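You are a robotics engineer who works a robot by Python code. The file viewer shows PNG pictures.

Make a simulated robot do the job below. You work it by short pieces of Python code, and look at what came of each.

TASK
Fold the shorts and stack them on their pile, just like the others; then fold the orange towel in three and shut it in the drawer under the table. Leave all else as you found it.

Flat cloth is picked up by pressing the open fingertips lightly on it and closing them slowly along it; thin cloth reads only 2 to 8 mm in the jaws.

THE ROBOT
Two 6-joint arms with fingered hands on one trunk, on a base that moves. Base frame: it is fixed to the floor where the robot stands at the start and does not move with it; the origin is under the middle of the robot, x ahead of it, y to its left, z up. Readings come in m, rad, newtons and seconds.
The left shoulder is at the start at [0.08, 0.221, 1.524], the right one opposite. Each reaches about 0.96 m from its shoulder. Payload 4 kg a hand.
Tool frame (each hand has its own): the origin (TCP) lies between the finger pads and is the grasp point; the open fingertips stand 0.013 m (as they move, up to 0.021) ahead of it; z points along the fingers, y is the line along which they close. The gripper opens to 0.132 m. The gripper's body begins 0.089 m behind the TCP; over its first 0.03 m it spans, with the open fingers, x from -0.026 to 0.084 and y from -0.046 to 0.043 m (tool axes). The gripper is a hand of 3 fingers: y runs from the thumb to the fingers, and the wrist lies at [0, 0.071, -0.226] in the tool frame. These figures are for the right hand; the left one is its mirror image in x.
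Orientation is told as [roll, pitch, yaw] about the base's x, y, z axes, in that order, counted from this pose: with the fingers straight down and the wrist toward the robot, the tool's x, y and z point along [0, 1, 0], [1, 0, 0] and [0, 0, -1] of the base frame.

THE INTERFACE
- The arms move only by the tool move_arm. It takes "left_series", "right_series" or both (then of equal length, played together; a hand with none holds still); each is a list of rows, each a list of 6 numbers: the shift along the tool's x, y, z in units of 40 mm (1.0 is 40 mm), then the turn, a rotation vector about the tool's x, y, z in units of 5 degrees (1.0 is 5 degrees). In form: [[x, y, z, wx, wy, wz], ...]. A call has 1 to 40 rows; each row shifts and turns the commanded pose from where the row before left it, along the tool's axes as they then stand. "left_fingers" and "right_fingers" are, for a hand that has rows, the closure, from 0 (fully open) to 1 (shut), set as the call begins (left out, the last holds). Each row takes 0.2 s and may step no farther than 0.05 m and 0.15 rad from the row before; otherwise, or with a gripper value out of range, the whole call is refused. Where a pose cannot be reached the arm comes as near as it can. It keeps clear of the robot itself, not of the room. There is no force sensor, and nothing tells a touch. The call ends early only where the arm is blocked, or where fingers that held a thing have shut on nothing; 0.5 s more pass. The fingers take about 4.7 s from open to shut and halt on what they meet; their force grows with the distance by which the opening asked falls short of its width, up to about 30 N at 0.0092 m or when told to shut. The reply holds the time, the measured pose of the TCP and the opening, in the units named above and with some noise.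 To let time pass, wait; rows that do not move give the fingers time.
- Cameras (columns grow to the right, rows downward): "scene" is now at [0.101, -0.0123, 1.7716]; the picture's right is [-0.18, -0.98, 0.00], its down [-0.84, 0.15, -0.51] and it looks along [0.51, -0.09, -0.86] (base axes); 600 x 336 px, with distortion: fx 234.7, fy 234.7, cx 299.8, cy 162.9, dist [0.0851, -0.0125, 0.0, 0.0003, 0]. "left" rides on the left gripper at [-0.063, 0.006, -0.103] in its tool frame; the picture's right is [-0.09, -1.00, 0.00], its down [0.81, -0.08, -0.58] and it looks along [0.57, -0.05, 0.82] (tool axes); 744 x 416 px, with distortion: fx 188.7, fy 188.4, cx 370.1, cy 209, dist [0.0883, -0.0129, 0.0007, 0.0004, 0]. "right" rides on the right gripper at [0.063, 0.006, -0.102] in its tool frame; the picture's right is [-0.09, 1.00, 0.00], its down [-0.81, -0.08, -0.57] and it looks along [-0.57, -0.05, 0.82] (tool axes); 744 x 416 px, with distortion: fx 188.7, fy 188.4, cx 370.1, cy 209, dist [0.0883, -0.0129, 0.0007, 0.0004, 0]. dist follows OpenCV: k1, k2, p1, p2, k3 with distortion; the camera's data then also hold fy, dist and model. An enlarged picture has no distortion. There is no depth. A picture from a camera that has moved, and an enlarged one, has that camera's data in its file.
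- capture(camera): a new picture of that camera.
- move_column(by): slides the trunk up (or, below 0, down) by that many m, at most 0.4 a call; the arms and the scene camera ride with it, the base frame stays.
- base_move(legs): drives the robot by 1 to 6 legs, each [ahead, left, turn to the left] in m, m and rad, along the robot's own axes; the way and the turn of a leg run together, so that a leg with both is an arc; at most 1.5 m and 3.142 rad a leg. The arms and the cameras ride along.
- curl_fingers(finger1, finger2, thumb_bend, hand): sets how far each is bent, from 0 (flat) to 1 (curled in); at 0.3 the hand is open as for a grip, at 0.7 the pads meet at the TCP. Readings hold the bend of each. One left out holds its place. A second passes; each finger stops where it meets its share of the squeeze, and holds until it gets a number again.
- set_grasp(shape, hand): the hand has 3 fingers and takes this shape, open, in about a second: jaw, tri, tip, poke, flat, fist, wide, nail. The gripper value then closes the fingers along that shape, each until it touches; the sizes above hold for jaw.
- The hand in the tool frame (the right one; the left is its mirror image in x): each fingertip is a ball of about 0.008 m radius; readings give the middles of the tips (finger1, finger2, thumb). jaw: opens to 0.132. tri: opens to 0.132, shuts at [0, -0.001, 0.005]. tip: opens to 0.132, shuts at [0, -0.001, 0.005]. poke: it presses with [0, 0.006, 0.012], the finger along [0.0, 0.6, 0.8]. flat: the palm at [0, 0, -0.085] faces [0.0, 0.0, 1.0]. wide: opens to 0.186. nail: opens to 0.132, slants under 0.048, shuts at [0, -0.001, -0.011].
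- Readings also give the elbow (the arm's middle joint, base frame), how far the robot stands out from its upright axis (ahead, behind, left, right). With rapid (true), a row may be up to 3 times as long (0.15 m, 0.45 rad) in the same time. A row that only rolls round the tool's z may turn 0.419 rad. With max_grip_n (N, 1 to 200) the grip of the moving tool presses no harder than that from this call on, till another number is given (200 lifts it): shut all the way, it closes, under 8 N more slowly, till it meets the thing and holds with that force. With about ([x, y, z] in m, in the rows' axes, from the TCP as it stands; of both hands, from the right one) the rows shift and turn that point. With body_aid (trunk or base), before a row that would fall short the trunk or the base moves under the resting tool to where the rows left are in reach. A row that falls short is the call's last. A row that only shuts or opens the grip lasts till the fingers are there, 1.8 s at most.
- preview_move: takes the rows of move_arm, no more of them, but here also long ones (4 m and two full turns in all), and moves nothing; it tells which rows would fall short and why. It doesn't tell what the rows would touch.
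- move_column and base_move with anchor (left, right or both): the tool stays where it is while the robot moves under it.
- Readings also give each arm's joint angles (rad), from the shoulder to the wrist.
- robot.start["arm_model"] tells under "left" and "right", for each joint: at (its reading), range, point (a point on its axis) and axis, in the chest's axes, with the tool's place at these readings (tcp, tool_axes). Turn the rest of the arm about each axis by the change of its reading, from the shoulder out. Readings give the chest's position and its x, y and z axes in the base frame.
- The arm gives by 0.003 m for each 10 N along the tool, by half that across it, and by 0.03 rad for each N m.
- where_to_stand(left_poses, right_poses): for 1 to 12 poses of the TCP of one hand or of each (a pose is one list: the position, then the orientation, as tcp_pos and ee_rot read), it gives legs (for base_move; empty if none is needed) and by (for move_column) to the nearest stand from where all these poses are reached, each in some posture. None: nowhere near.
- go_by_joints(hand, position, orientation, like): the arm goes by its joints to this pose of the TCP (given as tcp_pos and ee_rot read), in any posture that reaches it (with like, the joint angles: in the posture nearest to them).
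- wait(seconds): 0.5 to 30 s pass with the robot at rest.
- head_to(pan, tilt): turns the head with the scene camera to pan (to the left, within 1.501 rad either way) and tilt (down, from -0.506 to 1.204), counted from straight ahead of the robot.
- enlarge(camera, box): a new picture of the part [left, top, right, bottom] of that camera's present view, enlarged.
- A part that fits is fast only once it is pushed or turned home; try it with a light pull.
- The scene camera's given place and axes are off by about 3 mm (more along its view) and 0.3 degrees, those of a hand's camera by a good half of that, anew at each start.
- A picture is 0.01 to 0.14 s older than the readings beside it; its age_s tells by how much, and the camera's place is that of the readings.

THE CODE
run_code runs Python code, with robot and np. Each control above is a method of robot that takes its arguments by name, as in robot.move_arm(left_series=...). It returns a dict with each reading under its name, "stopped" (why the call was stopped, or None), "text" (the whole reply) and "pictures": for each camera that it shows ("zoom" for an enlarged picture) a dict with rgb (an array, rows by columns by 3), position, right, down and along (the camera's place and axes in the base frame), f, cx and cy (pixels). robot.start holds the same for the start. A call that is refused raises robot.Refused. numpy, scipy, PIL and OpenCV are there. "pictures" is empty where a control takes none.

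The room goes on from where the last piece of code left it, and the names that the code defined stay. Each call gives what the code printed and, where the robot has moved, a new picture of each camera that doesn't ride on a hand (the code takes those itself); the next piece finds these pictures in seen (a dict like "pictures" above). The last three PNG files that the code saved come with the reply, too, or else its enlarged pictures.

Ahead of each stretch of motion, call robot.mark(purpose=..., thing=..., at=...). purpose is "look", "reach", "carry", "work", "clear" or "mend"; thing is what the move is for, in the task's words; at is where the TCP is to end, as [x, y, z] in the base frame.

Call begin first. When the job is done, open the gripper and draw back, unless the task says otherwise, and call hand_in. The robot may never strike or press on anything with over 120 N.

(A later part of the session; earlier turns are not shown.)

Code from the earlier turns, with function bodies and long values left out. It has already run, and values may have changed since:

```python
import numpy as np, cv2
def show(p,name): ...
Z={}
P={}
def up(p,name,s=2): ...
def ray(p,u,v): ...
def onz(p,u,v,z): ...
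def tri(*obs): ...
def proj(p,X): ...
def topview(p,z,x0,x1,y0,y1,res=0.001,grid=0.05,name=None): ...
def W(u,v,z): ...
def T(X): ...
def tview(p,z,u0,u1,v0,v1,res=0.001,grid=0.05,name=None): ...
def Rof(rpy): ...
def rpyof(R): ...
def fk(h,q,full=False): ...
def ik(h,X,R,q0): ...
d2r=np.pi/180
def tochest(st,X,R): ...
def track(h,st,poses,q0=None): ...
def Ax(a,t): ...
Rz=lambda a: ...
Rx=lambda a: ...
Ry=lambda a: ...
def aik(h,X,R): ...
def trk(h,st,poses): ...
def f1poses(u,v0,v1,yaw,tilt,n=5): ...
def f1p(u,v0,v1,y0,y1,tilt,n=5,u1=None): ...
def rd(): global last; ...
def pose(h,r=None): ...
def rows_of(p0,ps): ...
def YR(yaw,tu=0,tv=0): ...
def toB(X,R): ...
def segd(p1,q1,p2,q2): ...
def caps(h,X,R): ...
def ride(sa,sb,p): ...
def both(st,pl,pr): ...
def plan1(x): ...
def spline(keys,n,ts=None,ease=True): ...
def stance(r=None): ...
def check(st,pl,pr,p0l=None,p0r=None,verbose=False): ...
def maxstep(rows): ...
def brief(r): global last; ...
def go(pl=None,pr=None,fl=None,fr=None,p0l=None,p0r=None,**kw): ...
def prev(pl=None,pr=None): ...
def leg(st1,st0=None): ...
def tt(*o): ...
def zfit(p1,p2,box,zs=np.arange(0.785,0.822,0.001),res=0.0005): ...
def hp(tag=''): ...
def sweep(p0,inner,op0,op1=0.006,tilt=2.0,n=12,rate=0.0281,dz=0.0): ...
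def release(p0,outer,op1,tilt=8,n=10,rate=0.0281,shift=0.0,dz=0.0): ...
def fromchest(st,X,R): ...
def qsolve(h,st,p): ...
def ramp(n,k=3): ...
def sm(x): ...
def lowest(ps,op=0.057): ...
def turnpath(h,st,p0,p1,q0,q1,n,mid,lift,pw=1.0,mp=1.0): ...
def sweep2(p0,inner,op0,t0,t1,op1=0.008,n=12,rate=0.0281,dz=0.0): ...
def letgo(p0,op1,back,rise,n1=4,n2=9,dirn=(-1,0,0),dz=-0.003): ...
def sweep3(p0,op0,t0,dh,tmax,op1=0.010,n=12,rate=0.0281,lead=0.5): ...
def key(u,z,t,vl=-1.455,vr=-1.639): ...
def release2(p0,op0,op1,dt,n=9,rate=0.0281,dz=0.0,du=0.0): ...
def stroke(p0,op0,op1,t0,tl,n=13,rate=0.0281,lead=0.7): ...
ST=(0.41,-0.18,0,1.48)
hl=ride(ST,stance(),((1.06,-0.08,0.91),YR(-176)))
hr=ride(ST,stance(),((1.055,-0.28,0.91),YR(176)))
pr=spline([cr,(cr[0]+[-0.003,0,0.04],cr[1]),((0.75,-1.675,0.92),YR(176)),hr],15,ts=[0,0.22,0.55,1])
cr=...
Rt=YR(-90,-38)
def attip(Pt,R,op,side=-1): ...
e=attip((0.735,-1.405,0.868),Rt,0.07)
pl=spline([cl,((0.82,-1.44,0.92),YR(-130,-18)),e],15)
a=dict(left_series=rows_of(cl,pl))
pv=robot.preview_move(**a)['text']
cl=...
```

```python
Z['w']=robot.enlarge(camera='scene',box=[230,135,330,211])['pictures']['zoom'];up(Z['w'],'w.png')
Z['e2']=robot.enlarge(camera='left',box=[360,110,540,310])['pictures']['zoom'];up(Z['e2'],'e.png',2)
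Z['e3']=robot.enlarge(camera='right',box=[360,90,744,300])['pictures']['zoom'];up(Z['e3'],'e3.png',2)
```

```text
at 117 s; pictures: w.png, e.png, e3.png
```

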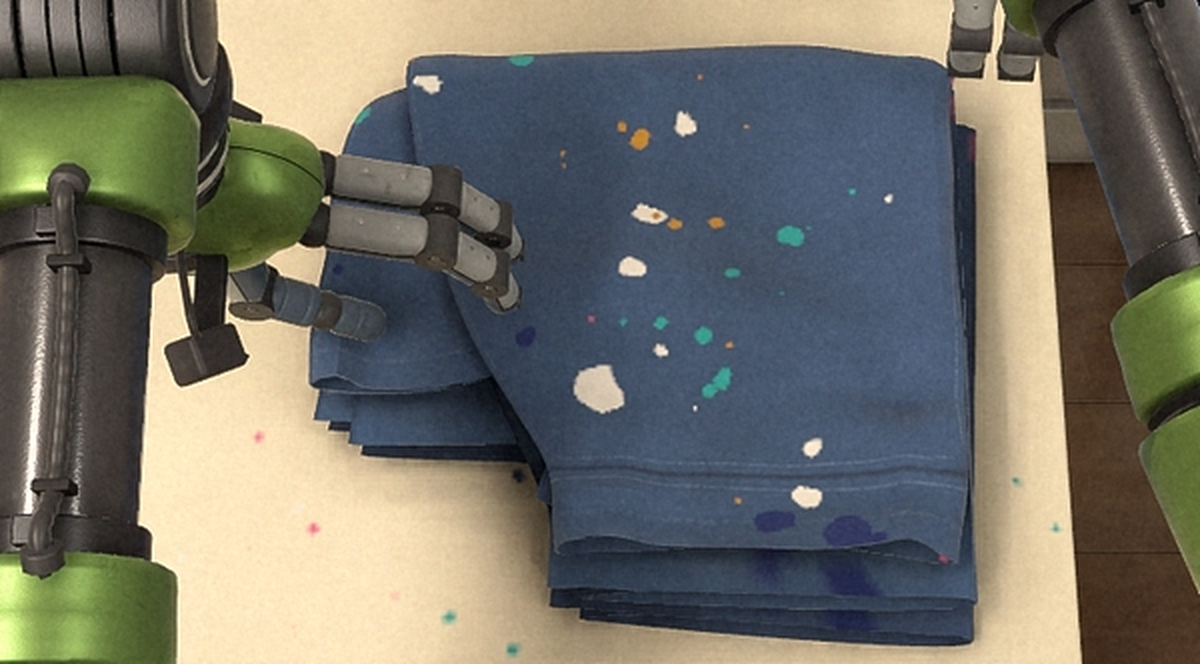

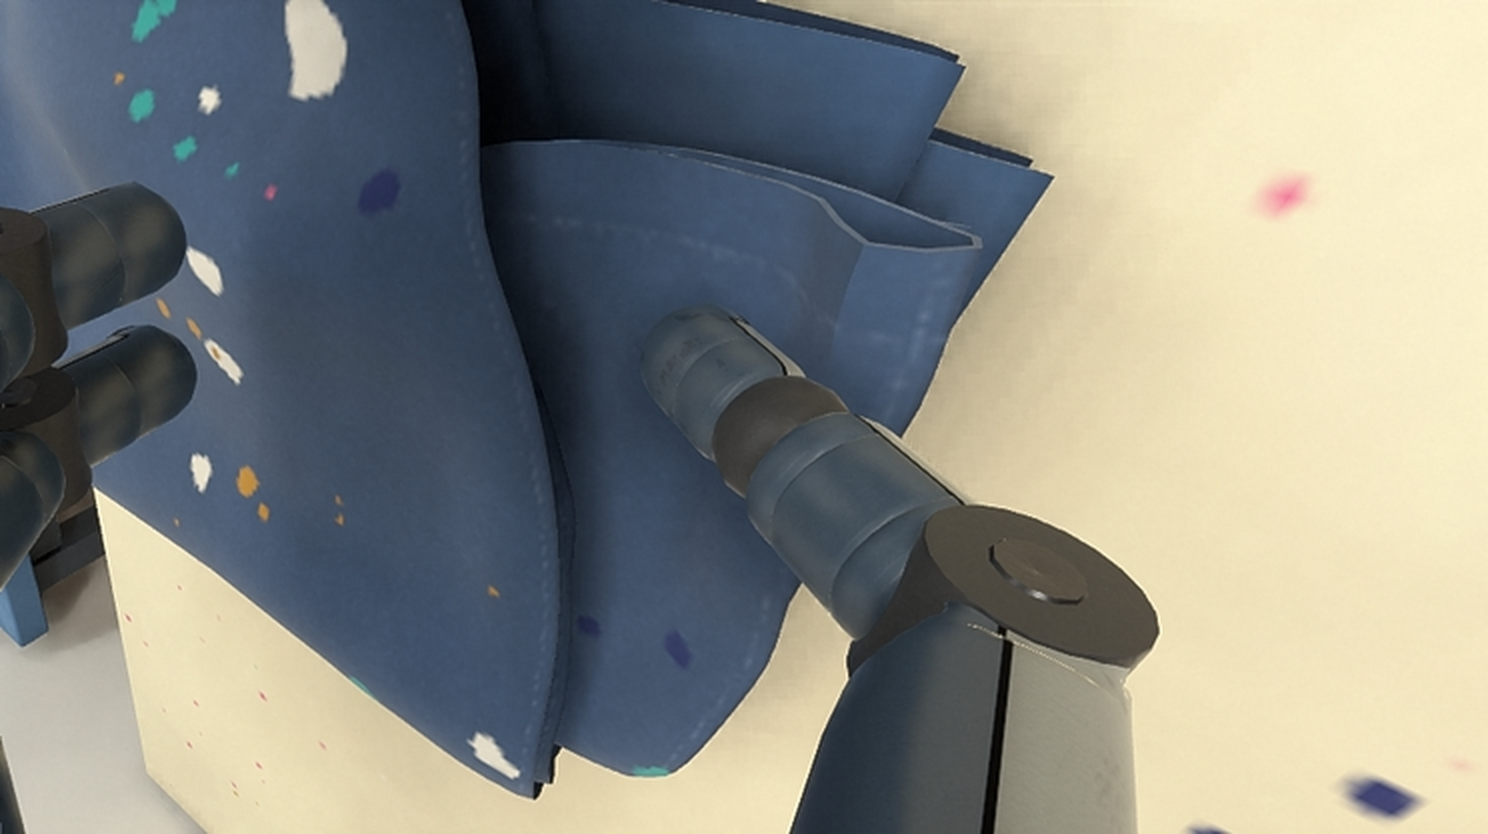

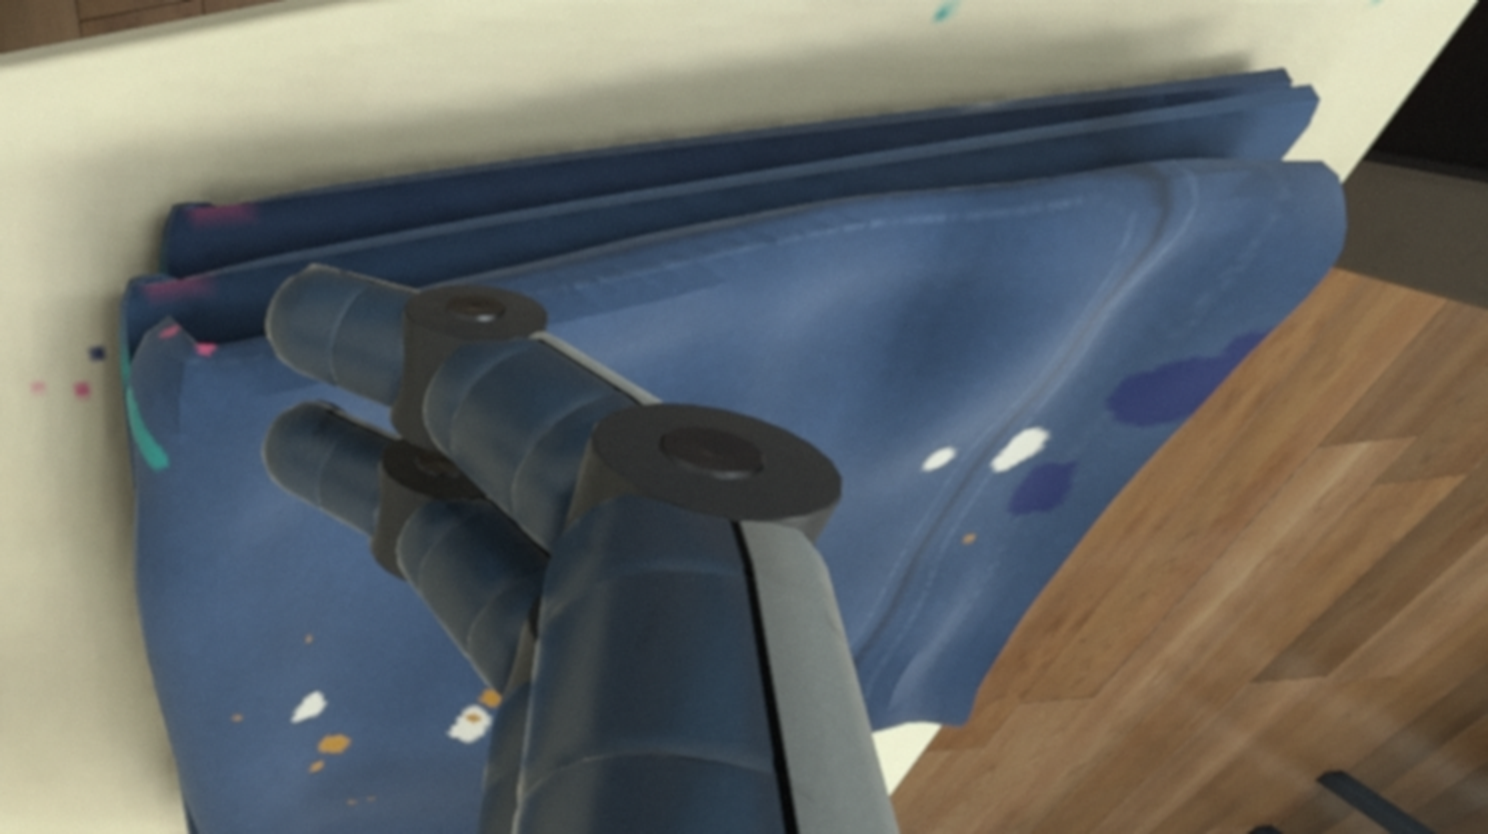

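```python
e2,w=Z['e2'],Z['w']
print('hem corner',tt((e2,490,122),(w,155.5,191.5)))
print('hem notch',tt((e2,432,121),(w,166,188)))
print('purple on leg',tt((e2,339,324),(w,169,135)))
print('pile hem',tt((e2,482,33),(w,175,221.5)),tt((e2,526,88),(w,157.5,209.5)))
print('tab',tt((Z['e'],393,54),(w,270,249)))
for z in (0.84,0.85,0.86): print(z,T(onz(e2,240,73,z)),T(onz(w,247,189,z)), T(onz(e2,300,69,z)))
```

```text
hem corner (array([ 0.7126, -1.3792,  0.8428]), [0.0007, 0.0007])
hem notch (array([ 0.7116, -1.3918,  0.8563]), [0.0019, 0.0019])
purple on leg (array([ 0.7452, -1.3937,  0.9054]), [0.008, 0.008])
pile hem (array([ 0.6945, -1.3935,  0.8125]), [0.0007, 0.0007]) (array([ 0.7089, -1.3745,  0.8071]), [0.0007, 0.0007])
tab (array([ 0.6603, -1.4871,  0.8319]), [0.0009, 0.0009])
0.84 [ 0.7226 -1.469   0.84  ] [ 0.7155 -1.4633  0.84  ] [ 0.7144 -1.443   0.84  ]
0.85 [ 0.7191 -1.4626  0.85  ] [ 0.7113 -1.4647  0.85  ] [ 0.7116 -1.4385  0.85  ]
0.86 [ 0.7157 -1.4562  0.86  ] [ 0.707  -1.4662  0.86  ] [ 0.7087 -1.4339  0.86  ]
at 117 s; pictures: none, as the robot has not moved
```

```python
for u,z,t in ((0.535,1.08,20),(0.535,1.08,30),(0.55,1.08,25),(0.535,0.95,20),(0.62,0.95,20),(0.75,0.92,20)):
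    k=key(u,z,t);e=both(stance(),*k);print(u,z,t,np.round(e[:4],3),e[4],e[5])
RL=YR(-174)@Rx(-7*d2r);RR=YR(178)@Rx(-7*d2r)
hl=(np.array([0.862,-1.456,0.892]),RL);hr=(np.array([0.862,-1.634,0.892]),RR)
pl=spline([cl,((0.79,-1.44,0.92),YR(-130,-18)),hl],15);pr=spline([cr,hr],15)
check(stance(),pl,pr);print(lowest(pl,0.065).round(3))
a=dict(left_series=rows_of(cl,pl),right_series=rows_of(cr,pr));pv=robot.preview_move(**a)['text'];print(pv[:200],maxstep(a['left_series']))
if pv.startswith('every'):
    robot.mark(purpose='mend',thing='shorts',at=[float(a) for a in W(0.865,-1.456,0.846)])
    go(pl,pr,0.55,0.55,p0l=cl,p0r=cr);cl,cr=pl[-1],pr[-1]
    hp()
```

```text
0.535 1.08 20 [-0.015 -0.055  0.076  0.057] [-0.3505 -0.1893  2.5305  0.1687 -2.0223  2.7826] [ 0.6621 -0.0694  2.415  -0.251  -2.062  -2.5975]
0.535 1.08 30 [-0.158 -0.167  0.081  0.061] [-0.2851 -0.0987  2.4248  0.0802 -2.1655  2.8001] [ 0.579   0.002   2.3166 -0.1214 -2.1741 -2.6061]
0.55 1.08 25 [-0.09  -0.106  0.078  0.06 ] [-0.298  -0.1029  2.4424  0.1182 -2.0974  2.8088] [ 0.5902 -0.0012  2.3335 -0.1773 -2.1134 -2.6272]
0.535 0.95 20 [0.294 0.367 0.076 0.056] [-0.3505 -0.3661  2.2499  0.1516 -1.5705  2.7084] [ 0.6621 -0.2406  2.1524 -0.2213 -1.6398 -2.4927]
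0.62 0.95 20 [0.202 0.371 0.076 0.057] [-0.2586 -0.1403  2.0619  0.1226 -1.5961  2.7996] [ 0.5144 -0.0499  1.9707 -0.1791 -1.621  -2.6308]
0.75 0.92 20 [0.145 0.267 0.076 0.106] [-0.1836  0.1788  1.6108  0.0987 -1.4571  2.8566] [ 0.3789  0.2461  1.5206 -0.1384 -1.4483 -2.7352]
margins L,R,gap,torso [0.179 0.239 0.062 0.102] at [14  0 14  5] min elbow [1.29 1.18] max dq [0.11 0.01]
[0.864 0.869 0.877 0.884 0.89  0.894 0.897 0.899 0.898 0.896 0.893 0.888
 0.882 0.877 0.874]
every row is in reach
left fingertips at the last pose, as now bent (base frame): [[1.067, -1.276, 0.893], [1.074, -1.299, 0.893], [1.153, -1.264, 0.883]]
right fingertips at the last pose, as now ben (np.float64(0.013), np.float64(0.129))
t 120.9 stopped None stance [ 0.246 -1.592 -0.12   1.48 ]
  left [ 0.8619 -1.4564  0.892 ] [   0.4   -6.8 -174.3] open 0.0589 bend [0.52, 0.52, 0.52] tips [[-0.0118, 0.0378, 0.0056], [0.0118, 0.0379, 0.0065], [-0.0001, -0.0392, 0.0044]]
  right [ 0.8623 -1.6332  0.8919] [ -0.1  -7.  177.8] open 0.0587 bend [0.52, 0.52, 0.52] tips [[0.0121, 0.0374, 0.0056], [-0.0113, 0.0365, 0.0056], [-0.0002, -0.0374, 0.0033]]
at 121 s; pictures: scene, l.png, r.png
```

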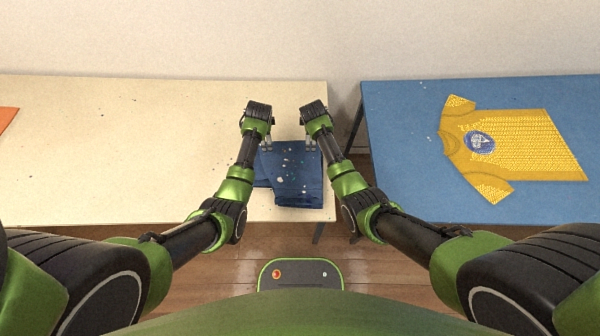

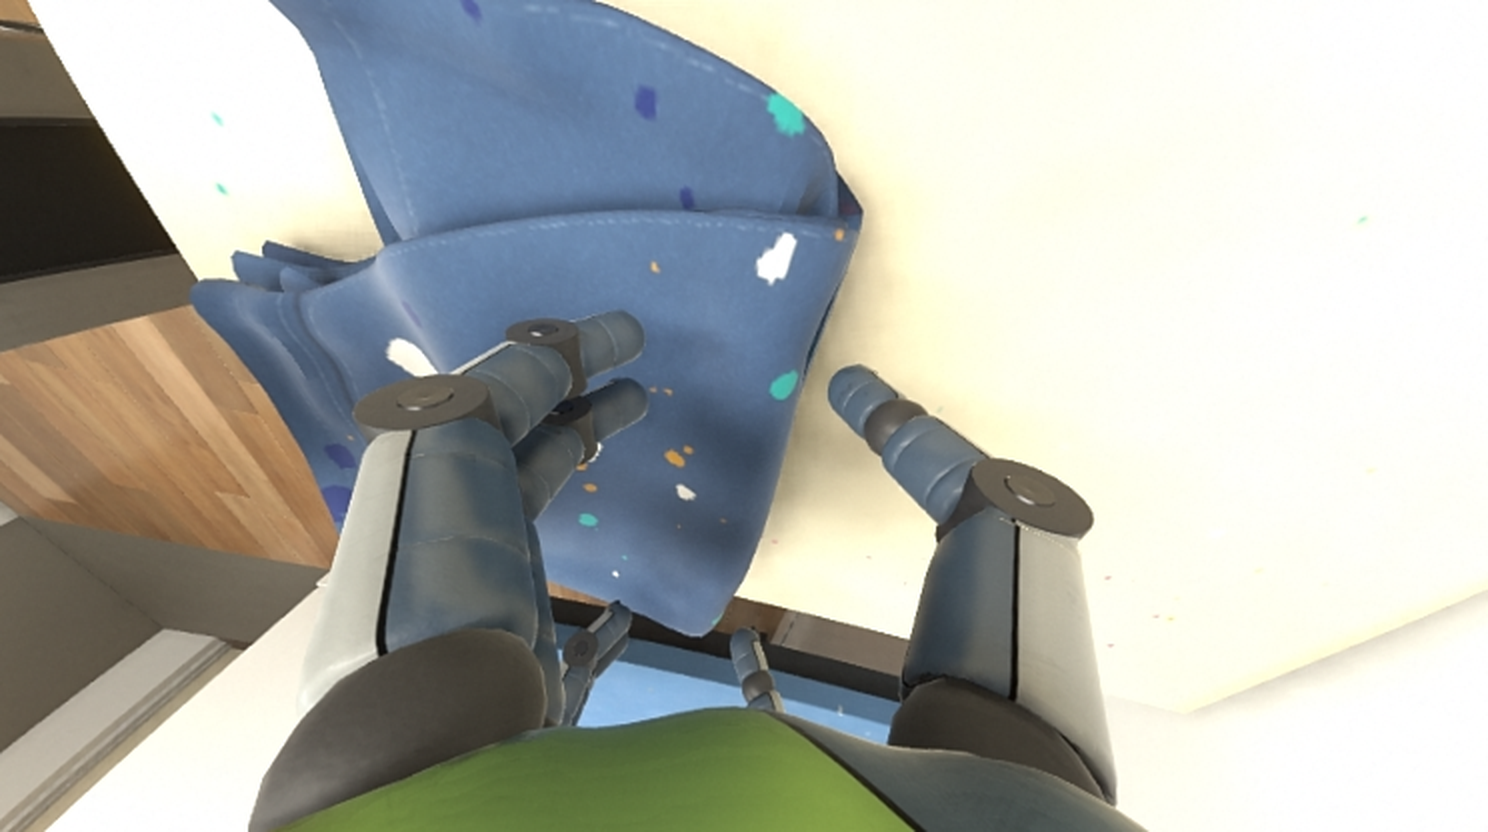

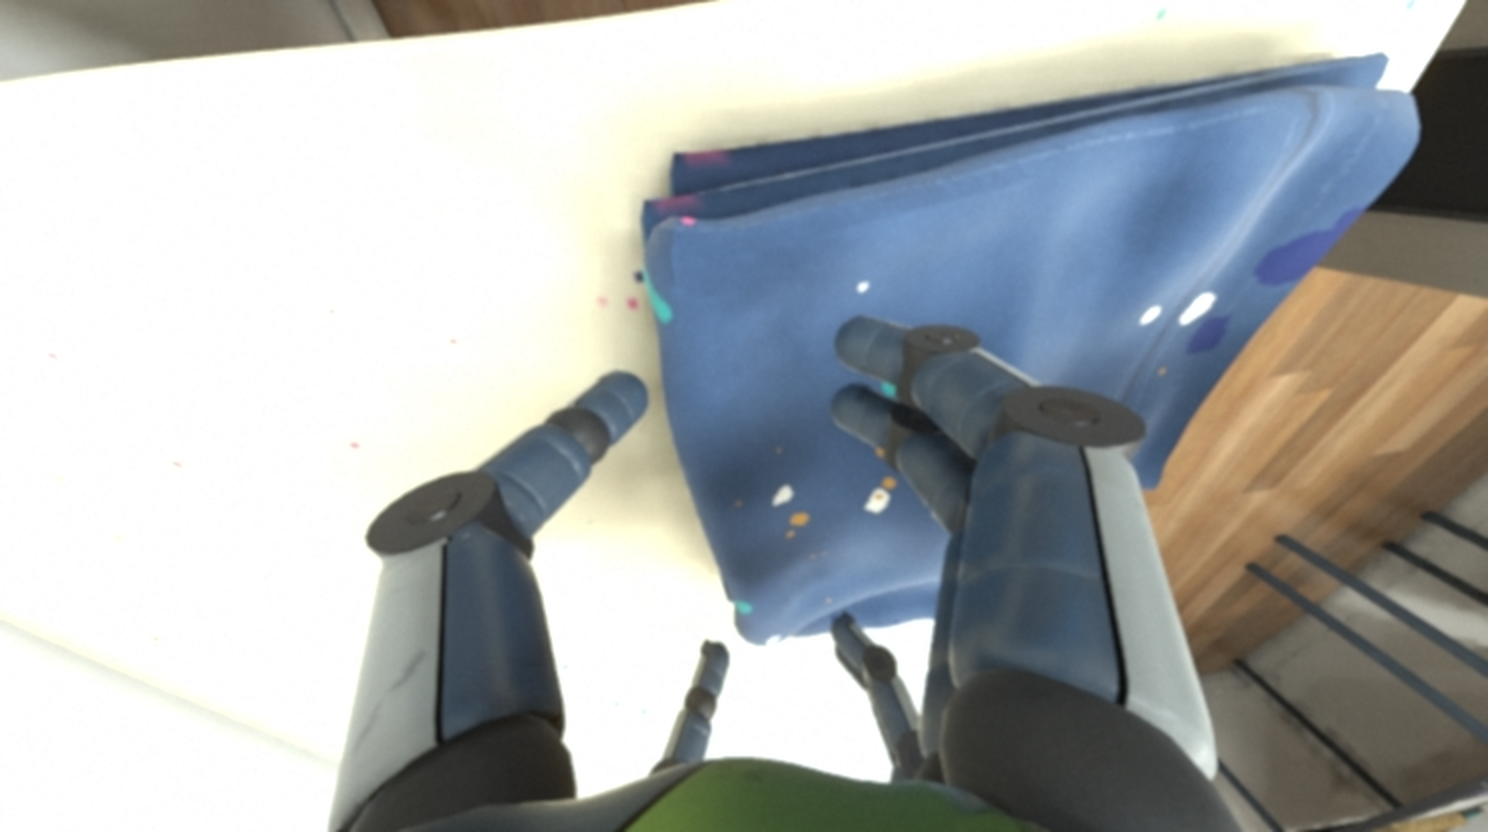

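```python
print('edge L',T(onz(P['left'],410,150,0.845)),T(onz(P['left'],400,195,0.845)),'R',T(onz(P['right'],329,165,0.845)),T(onz(P['right'],336,215,0.845)))
st=stance()
for zc in (1.48,1.51,1.53):
  o=[]
  for u,z,t in ((0.53,1.07,0),(0.53,1.07,10),(0.545,1.07,10),(0.847,0.853,15),(0.847,0.853,20)):
    k=key(u,z,t,-1.458,-1.634);e=both((st[0],st[1],st[2],zc),*k);o.append((round(float(min(e[:2])),2),None if e[5] is None else round(float(min(e[4][2],e[5][2])),2)))
  print(zc,o)
gl=(np.array([0.865,-1.456,0.8455]),RL);gr=(np.array([0.866,-1.634,0.8455]),RR)
pl=spline([cl,gl],6);pr=spline([cr,gr],6)
r=go(pl,pr,p0l=cl,p0r=cr);cl,cr=pl[-1],pr[-1]
hp()
```

```text
edge L [ 0.8844 -1.4365  0.845 ] [ 0.8885 -1.4766  0.845 ] R [ 0.8889 -1.64    0.845 ] [ 0.895  -1.5903  0.845 ]
1.48 [(-0.09, 2.52), (-0.04, 2.48), (-0.01, 2.45), (0.17, 0.97), (0.15, 0.84)]
1.51 [(-0.02, 2.46), (0.02, 2.42), (0.05, 2.39), (0.19, 0.82), (0.16, 0.65)]
1.53 [(0.03, 2.42), (0.07, 2.38), (0.1, 2.35), (0.2, 0.69), (0.18, 0.45)]
t 122.6 stopped None stance [ 0.244 -1.592 -0.12   1.481]
  left [ 0.8653 -1.4566  0.8492] [   0.3   -7.1 -174.3] open 0.0596 bend [0.52, 0.52, 0.52] tips [[-0.0122, 0.0374, 0.0051], [0.0118, 0.0379, 0.005], [-0.0001, -0.0392, 0.0044]]
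  right [ 0.8668 -1.6333  0.8485] [ -0.1  -7.2 178. ] open 0.0598 bend [0.52, 0.51, 0.52] tips [[0.0122, 0.038, 0.0045], [-0.0118, 0.0392, 0.0051], [-0.0002, -0.0374, 0.0033]]
at 123 s; pictures: scene, l.png, r.png
```

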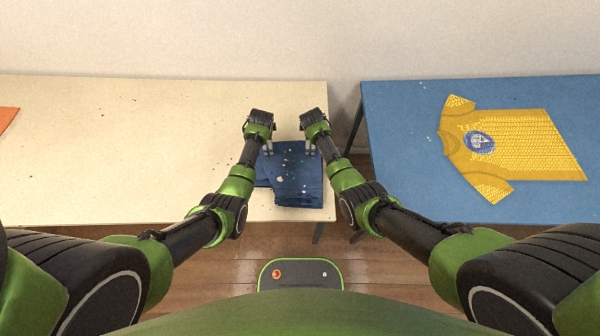

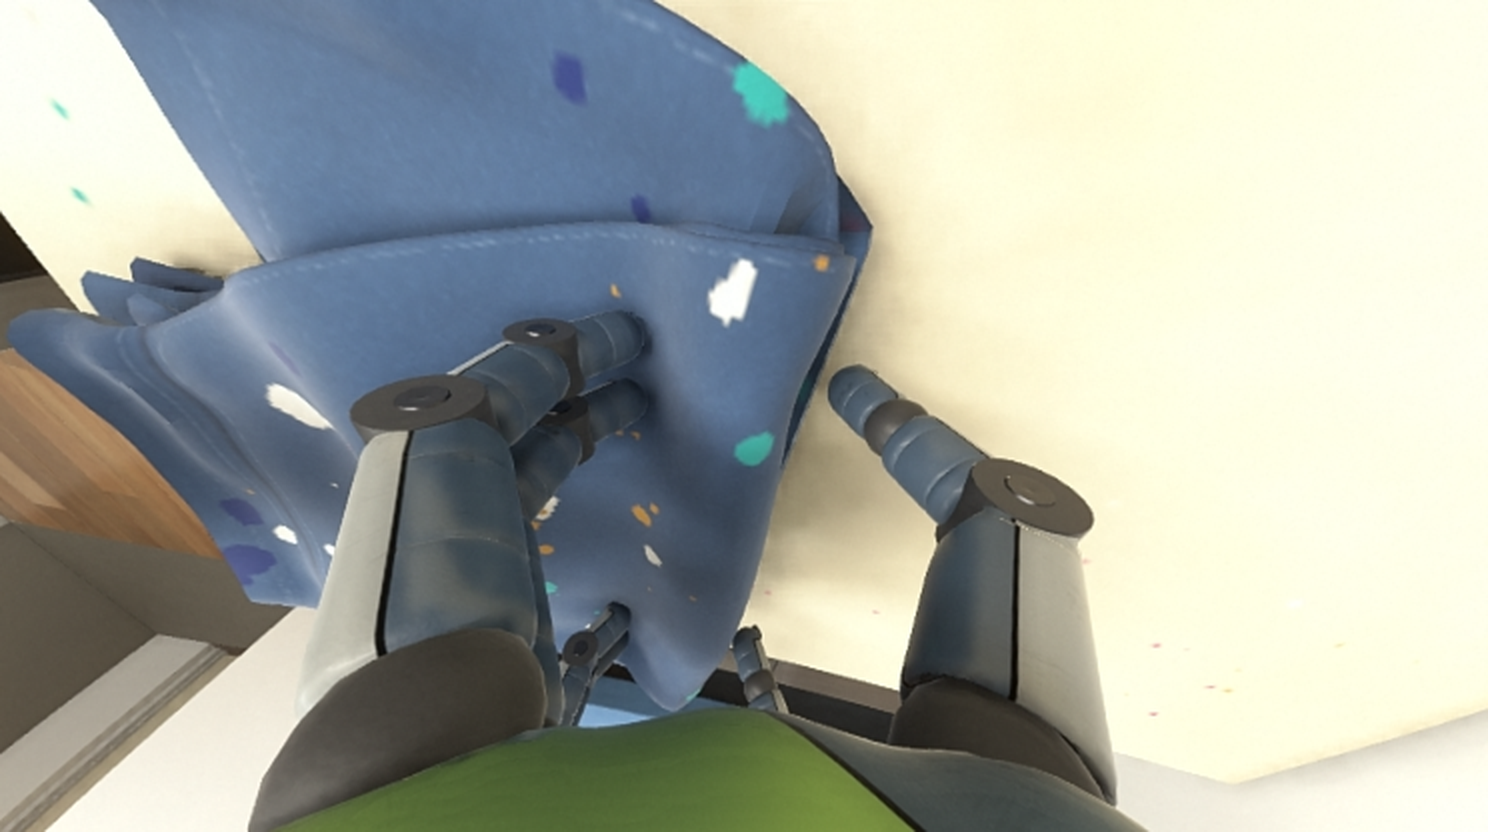

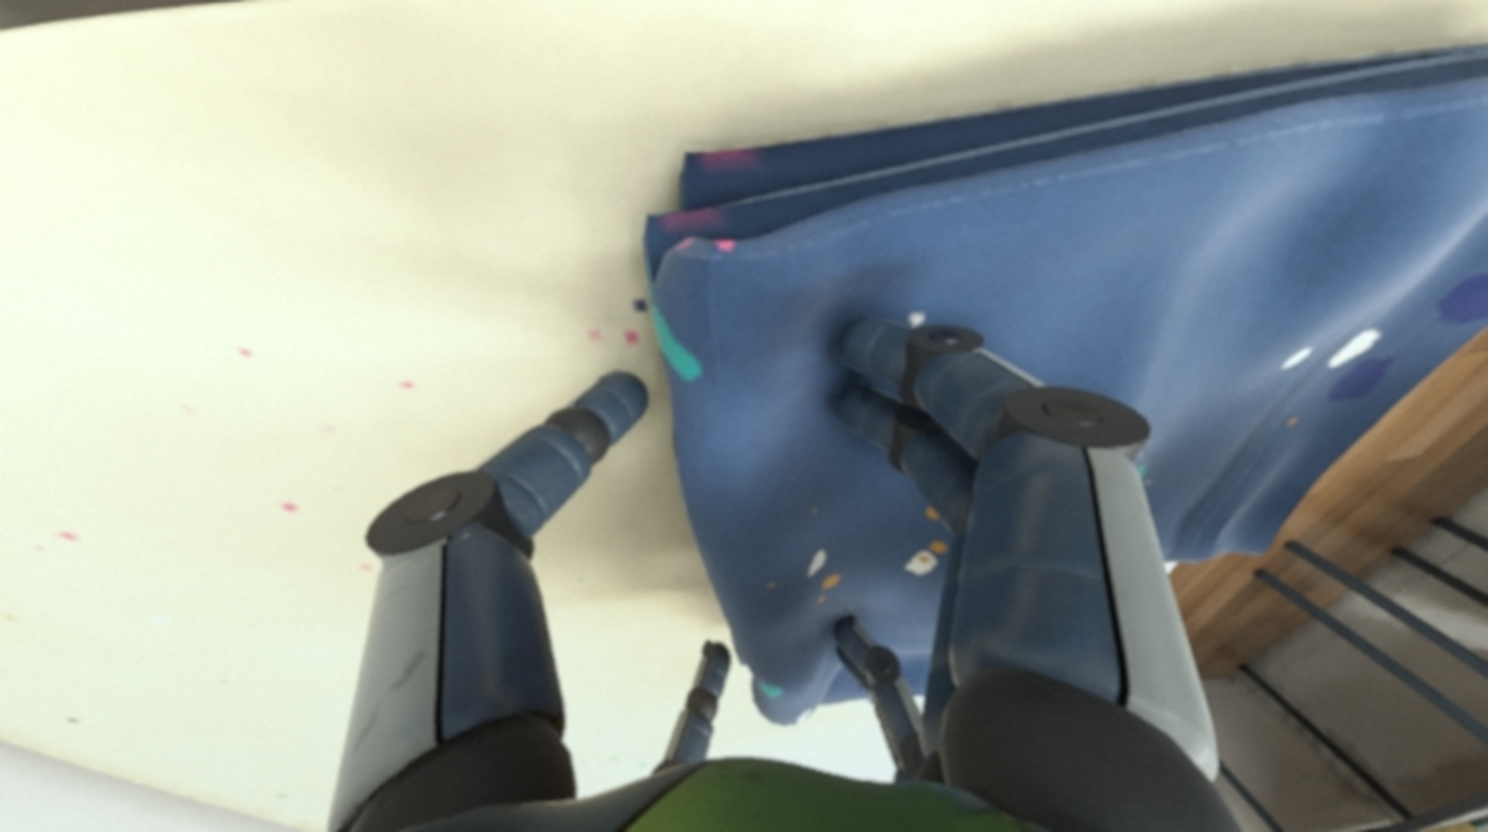

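```python
pl=sweep3(cl,0.0595,7,0.0098,15);pr=sweep3(cr,0.0595,7,0.0098,15)
go(pl,pr,1,1,p0l=cl,p0r=cr);cl,cr=pl[-1],pr[-1]
GRIP=(pose('left'),pose('right'))
hp();Z['s']=robot.enlarge(camera='scene',box=[220,125,360,220])['pictures']['zoom'];up(Z['s'],'s.png')
```

```text
t 125.7 stopped None stance [ 0.243 -1.593 -0.126  1.481]
  left [ 0.8416 -1.46    0.8515] [   0.2  -14.8 -174. ] open 0.0171 bend [0.67, 0.67, 0.65] tips [[-0.012, 0.0132, 0.005], [0.0116, 0.0129, 0.0044], [0.0005, -0.0136, 0.0015]]
  right [ 0.8435 -1.6321  0.8512] [ -0.1 -14.3 178.1] open 0.0336 bend [0.67, 0.67, 0.51] tips [[0.0116, 0.0117, 0.0059], [-0.0125, 0.0129, 0.0055], [0.0002, -0.0397, 0.0043]]
at 126 s; pictures: scene, l.png, r.png, s.png
```

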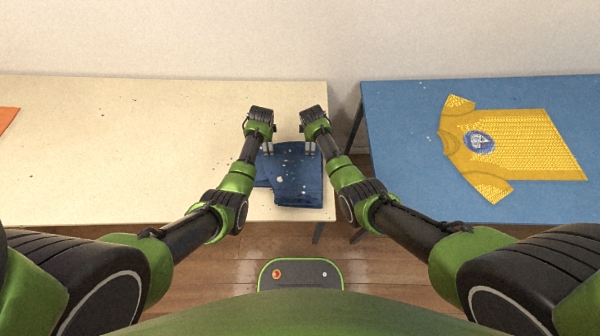

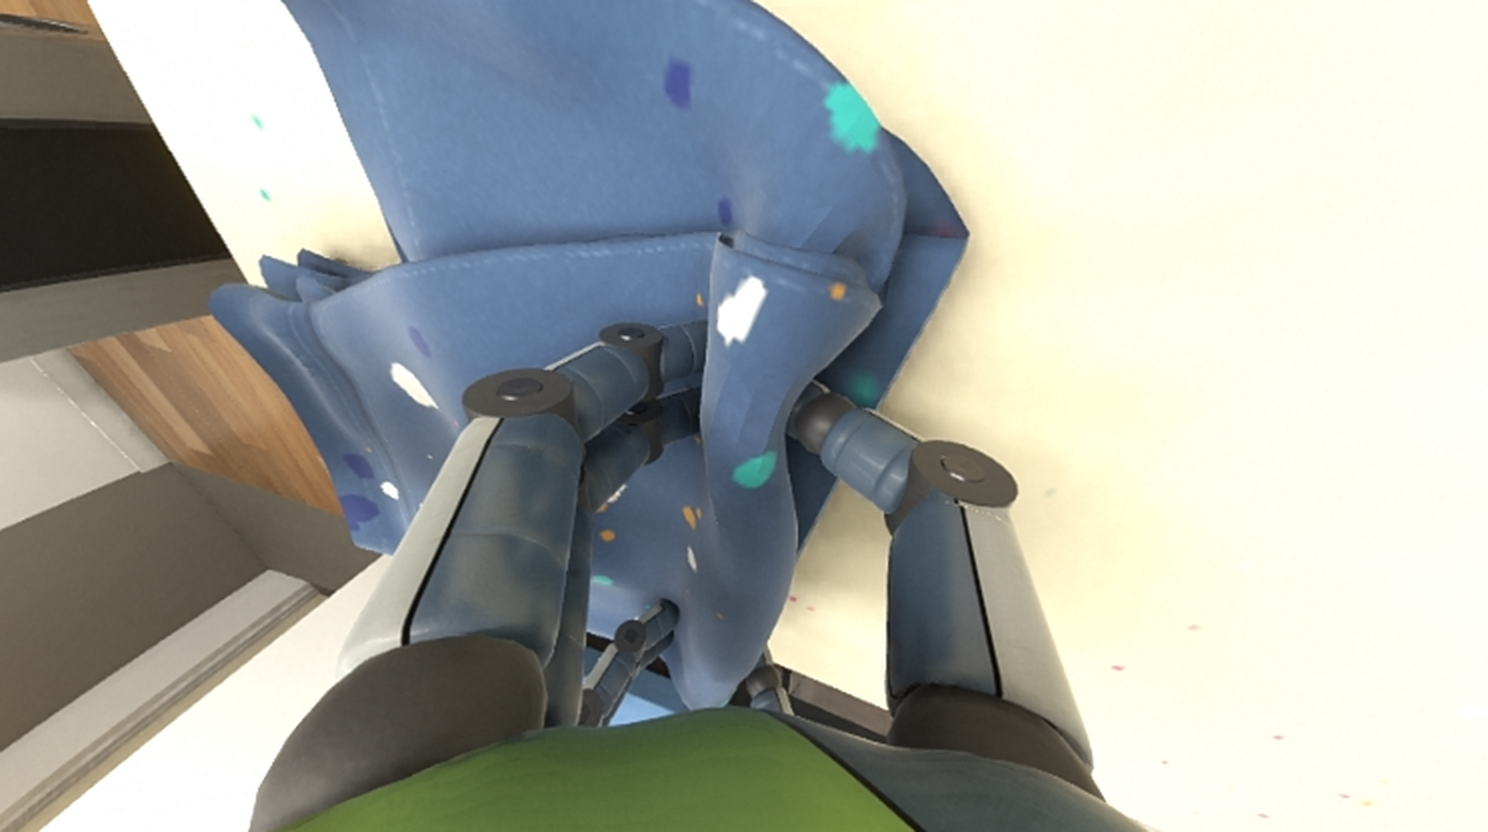

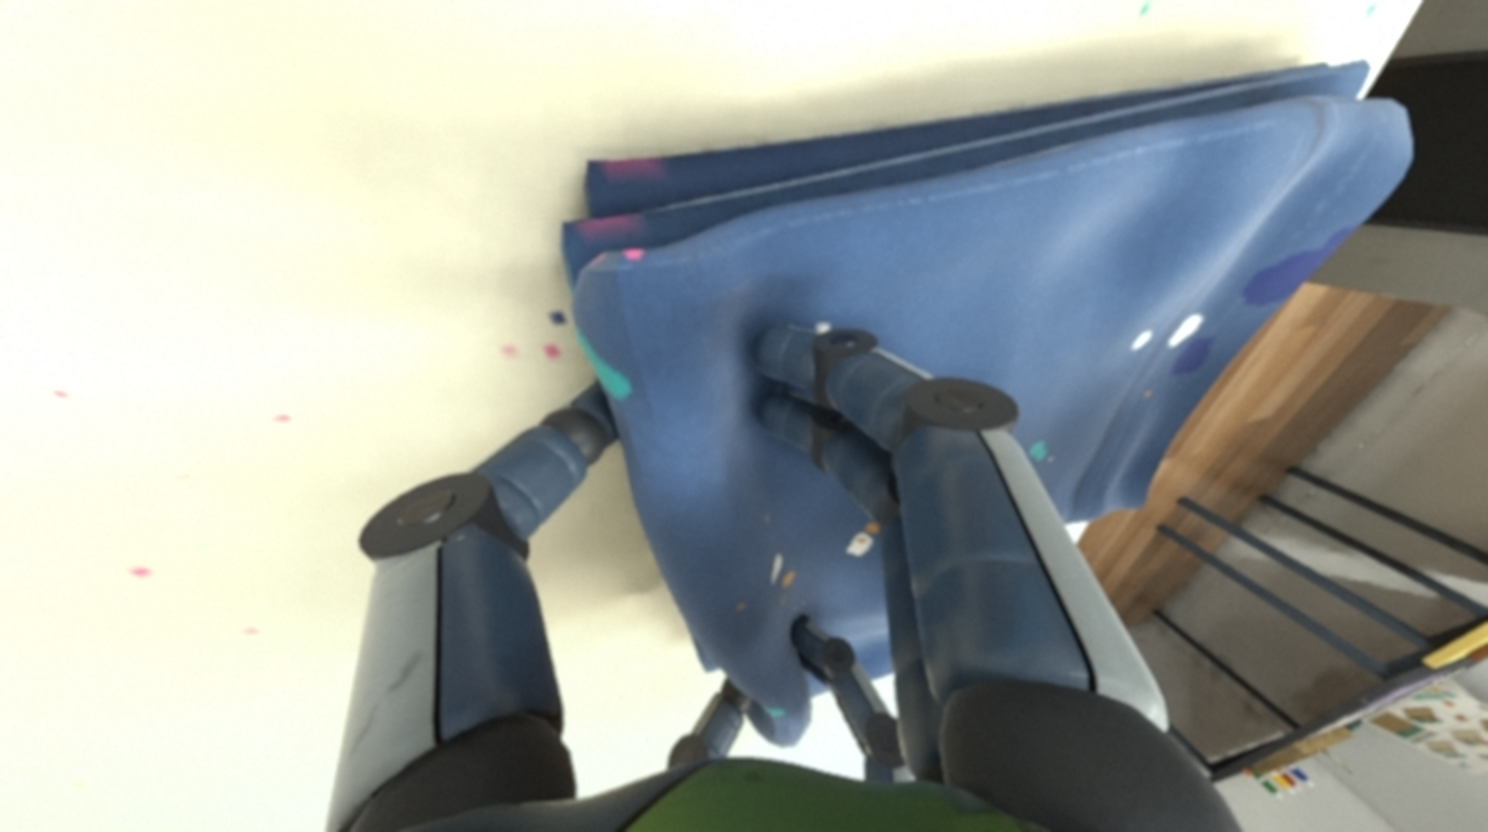

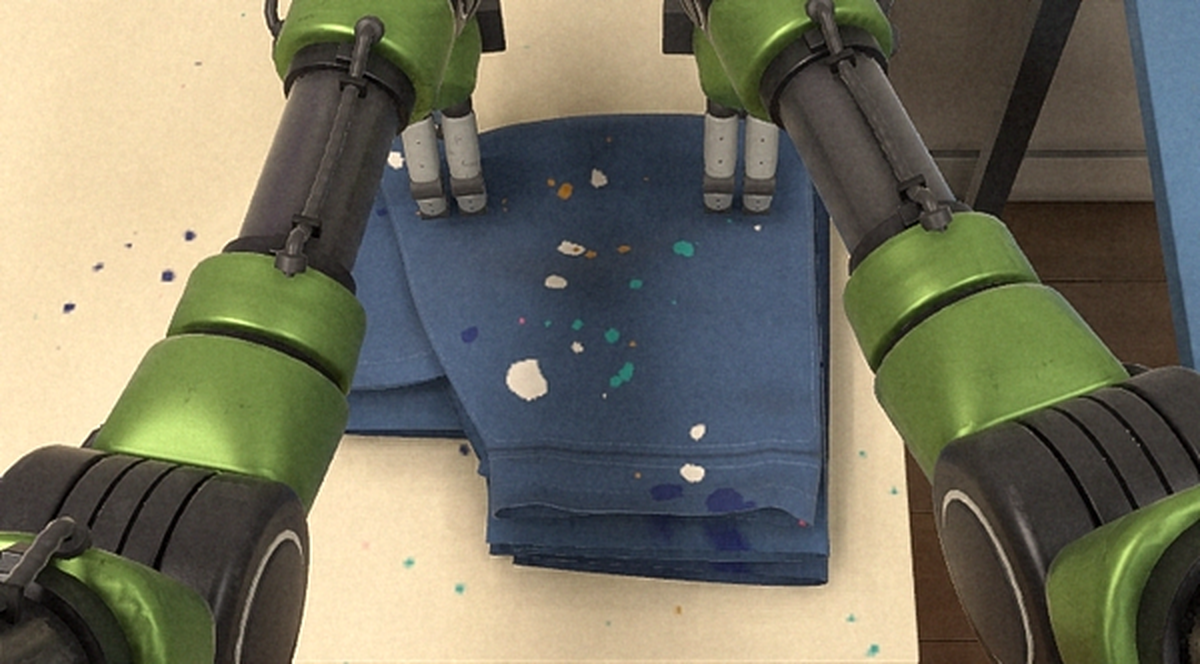

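```python
X,R=cr;Pin=X+R@[0,0.013,0.005];pr=[]
for t in [12,10,10,10,10.5,11,12,13,14,14,14,14]:
    Ri=R@Rx(-(t-15)*d2r);pr.append((Pin-Ri@[0,0.013,0.005],Ri))
go(None,pr,None,1,p0r=cr);cr=pr[-1]
hp()
```

```text
t 128.3 stopped None stance [ 0.242 -1.592 -0.12   1.481]
  left [ 0.8417 -1.46    0.8516] [   0.2  -14.7 -174. ] open 0.0171 bend [0.67, 0.67, 0.65] tips [[-0.012, 0.0132, 0.005], [0.0116, 0.0129, 0.0044], [0.0005, -0.0136, 0.0015]]
  right [ 0.8418 -1.6314  0.8524] [  0.1 -14.  178.2] open 0.0148 bend [0.74, 0.73, 0.59] tips [[0.0119, 0.0005, 0.0024], [-0.0122, 0.0001, 0.0027], [-0.0004, -0.0238, 0.0008]]
at 128 s; pictures: scene, l.png, r.png
```

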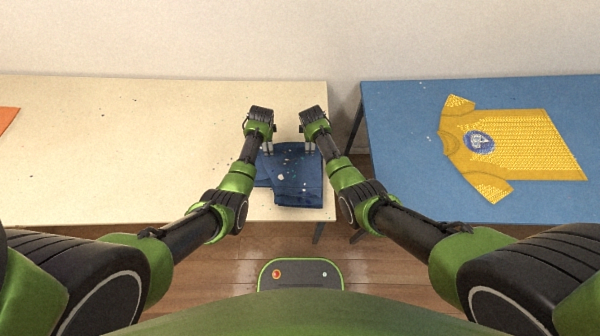

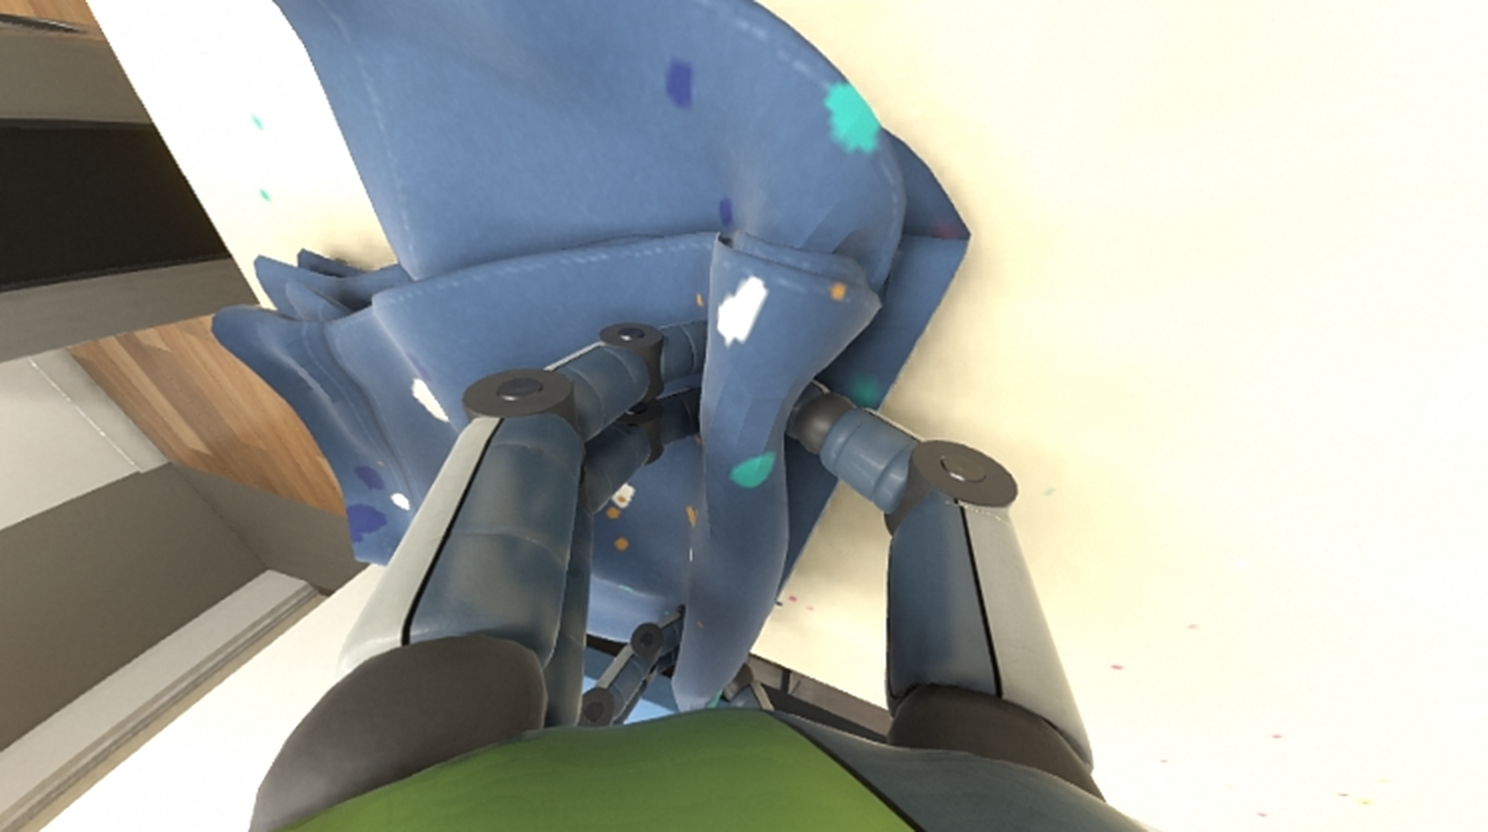

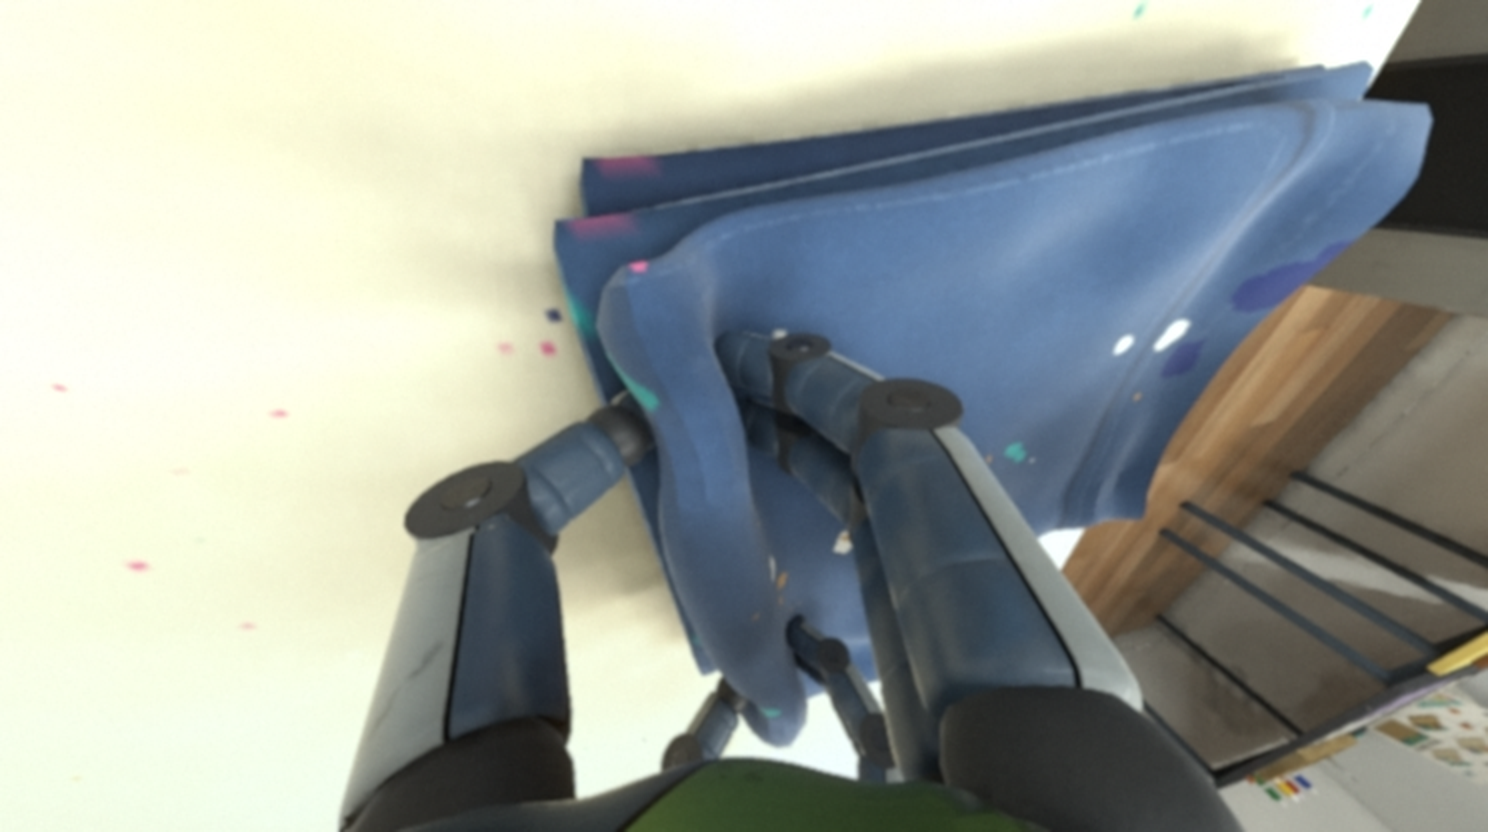

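```python
def key(u,z,t,vl=-1.460,vr=-1.632): return ((u,vl,z),YR(-174)@Rx(-t*d2r)),((u-0.011,vr,z+0.002),YR(178)@Rx(-t*d2r))
brief(robot.move_column(by=0.05))
K=[key(0.79,0.965,10),key(0.70,1.05,6),key(0.62,1.085,6),key(0.535,1.078,8)]
pl=spline([pose('left')]+[k[0] for k in K],22);pr=spline([pose('right')]+[k[1] for k in K],22)
check(stance(),pl,pr)
a=dict(left_series=rows_of(pose('left'),pl),right_series=rows_of(pose('right'),pr));pv=robot.preview_move(**a)['text'];print(pv[:300],maxstep(a['left_series']))
if pv.startswith('every'):
    go(pl,pr);cl,cr=pl[-1],pr[-1]
hp();Z['s']=robot.enlarge(camera='scene',box=[220,140,380,250])['pictures']['zoom'];up(Z['s'],'s.png')
```

```text
t 129.7 stopped None stance [ 0.247 -1.592 -0.12   1.53 ]
  left [ 0.8421 -1.459   0.8971] [   0.1  -14.9 -174. ] open 0.0167 bend [0.68, 0.67, 0.65] tips [[-0.012, 0.0132, 0.005], [0.0116, 0.0129, 0.0044], [-0.0003, -0.012, 0.0019]]
  right [ 0.8422 -1.6325  0.8966] [  0.2 -14.1 178.2] open 0.0125 bend [0.74, 0.73, 0.59] tips [[0.0119, -0.0023, 0.0042], [-0.0127, -0.0002, 0.0043], [0.0, -0.0231, 0.0017]]
margins L,R,gap,torso [0.048 0.149 0.056 0.044] at [21 21 14 21] min elbow [1.14 1.02] max dq [0.1  0.12]
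every row is in reach
left fingertips at the last pose, as now bent (base frame): [[0.774, -1.331, 1.075], [0.78, -1.354, 1.076], [0.801, -1.335, 1.076]]
right fingertips at the last pose, as now bent (base frame): [[0.813, -1.521, 1.076], [0.809, -1.497, 1.076], [0.833, -1.506, 1.075]] (np.float64(0.024), np.float64(0.017))
t 134.5 stopped None stance [ 0.243 -1.592 -0.12   1.53 ]
  left [ 0.5336 -1.4592  1.079 ] [  -0.2   -7.8 -174. ] open 0.0164 bend [0.68, 0.68, 0.65] tips [[-0.0116, 0.0115, 0.005], [0.0116, 0.0129, 0.0044], [-0.0003, -0.012, 0.0019]]
  right [ 0.5228 -1.6312  1.0799] [ -0.3  -7.8 177.7] open 0.0125 bend [0.74, 0.74, 0.59] tips [[0.0119, -0.0023, 0.0042], [-0.0127, -0.0002, 0.0043], [0.0, -0.0231, 0.0017]]
at 135 s; pictures: scene, l.png, r.png, s.png
```

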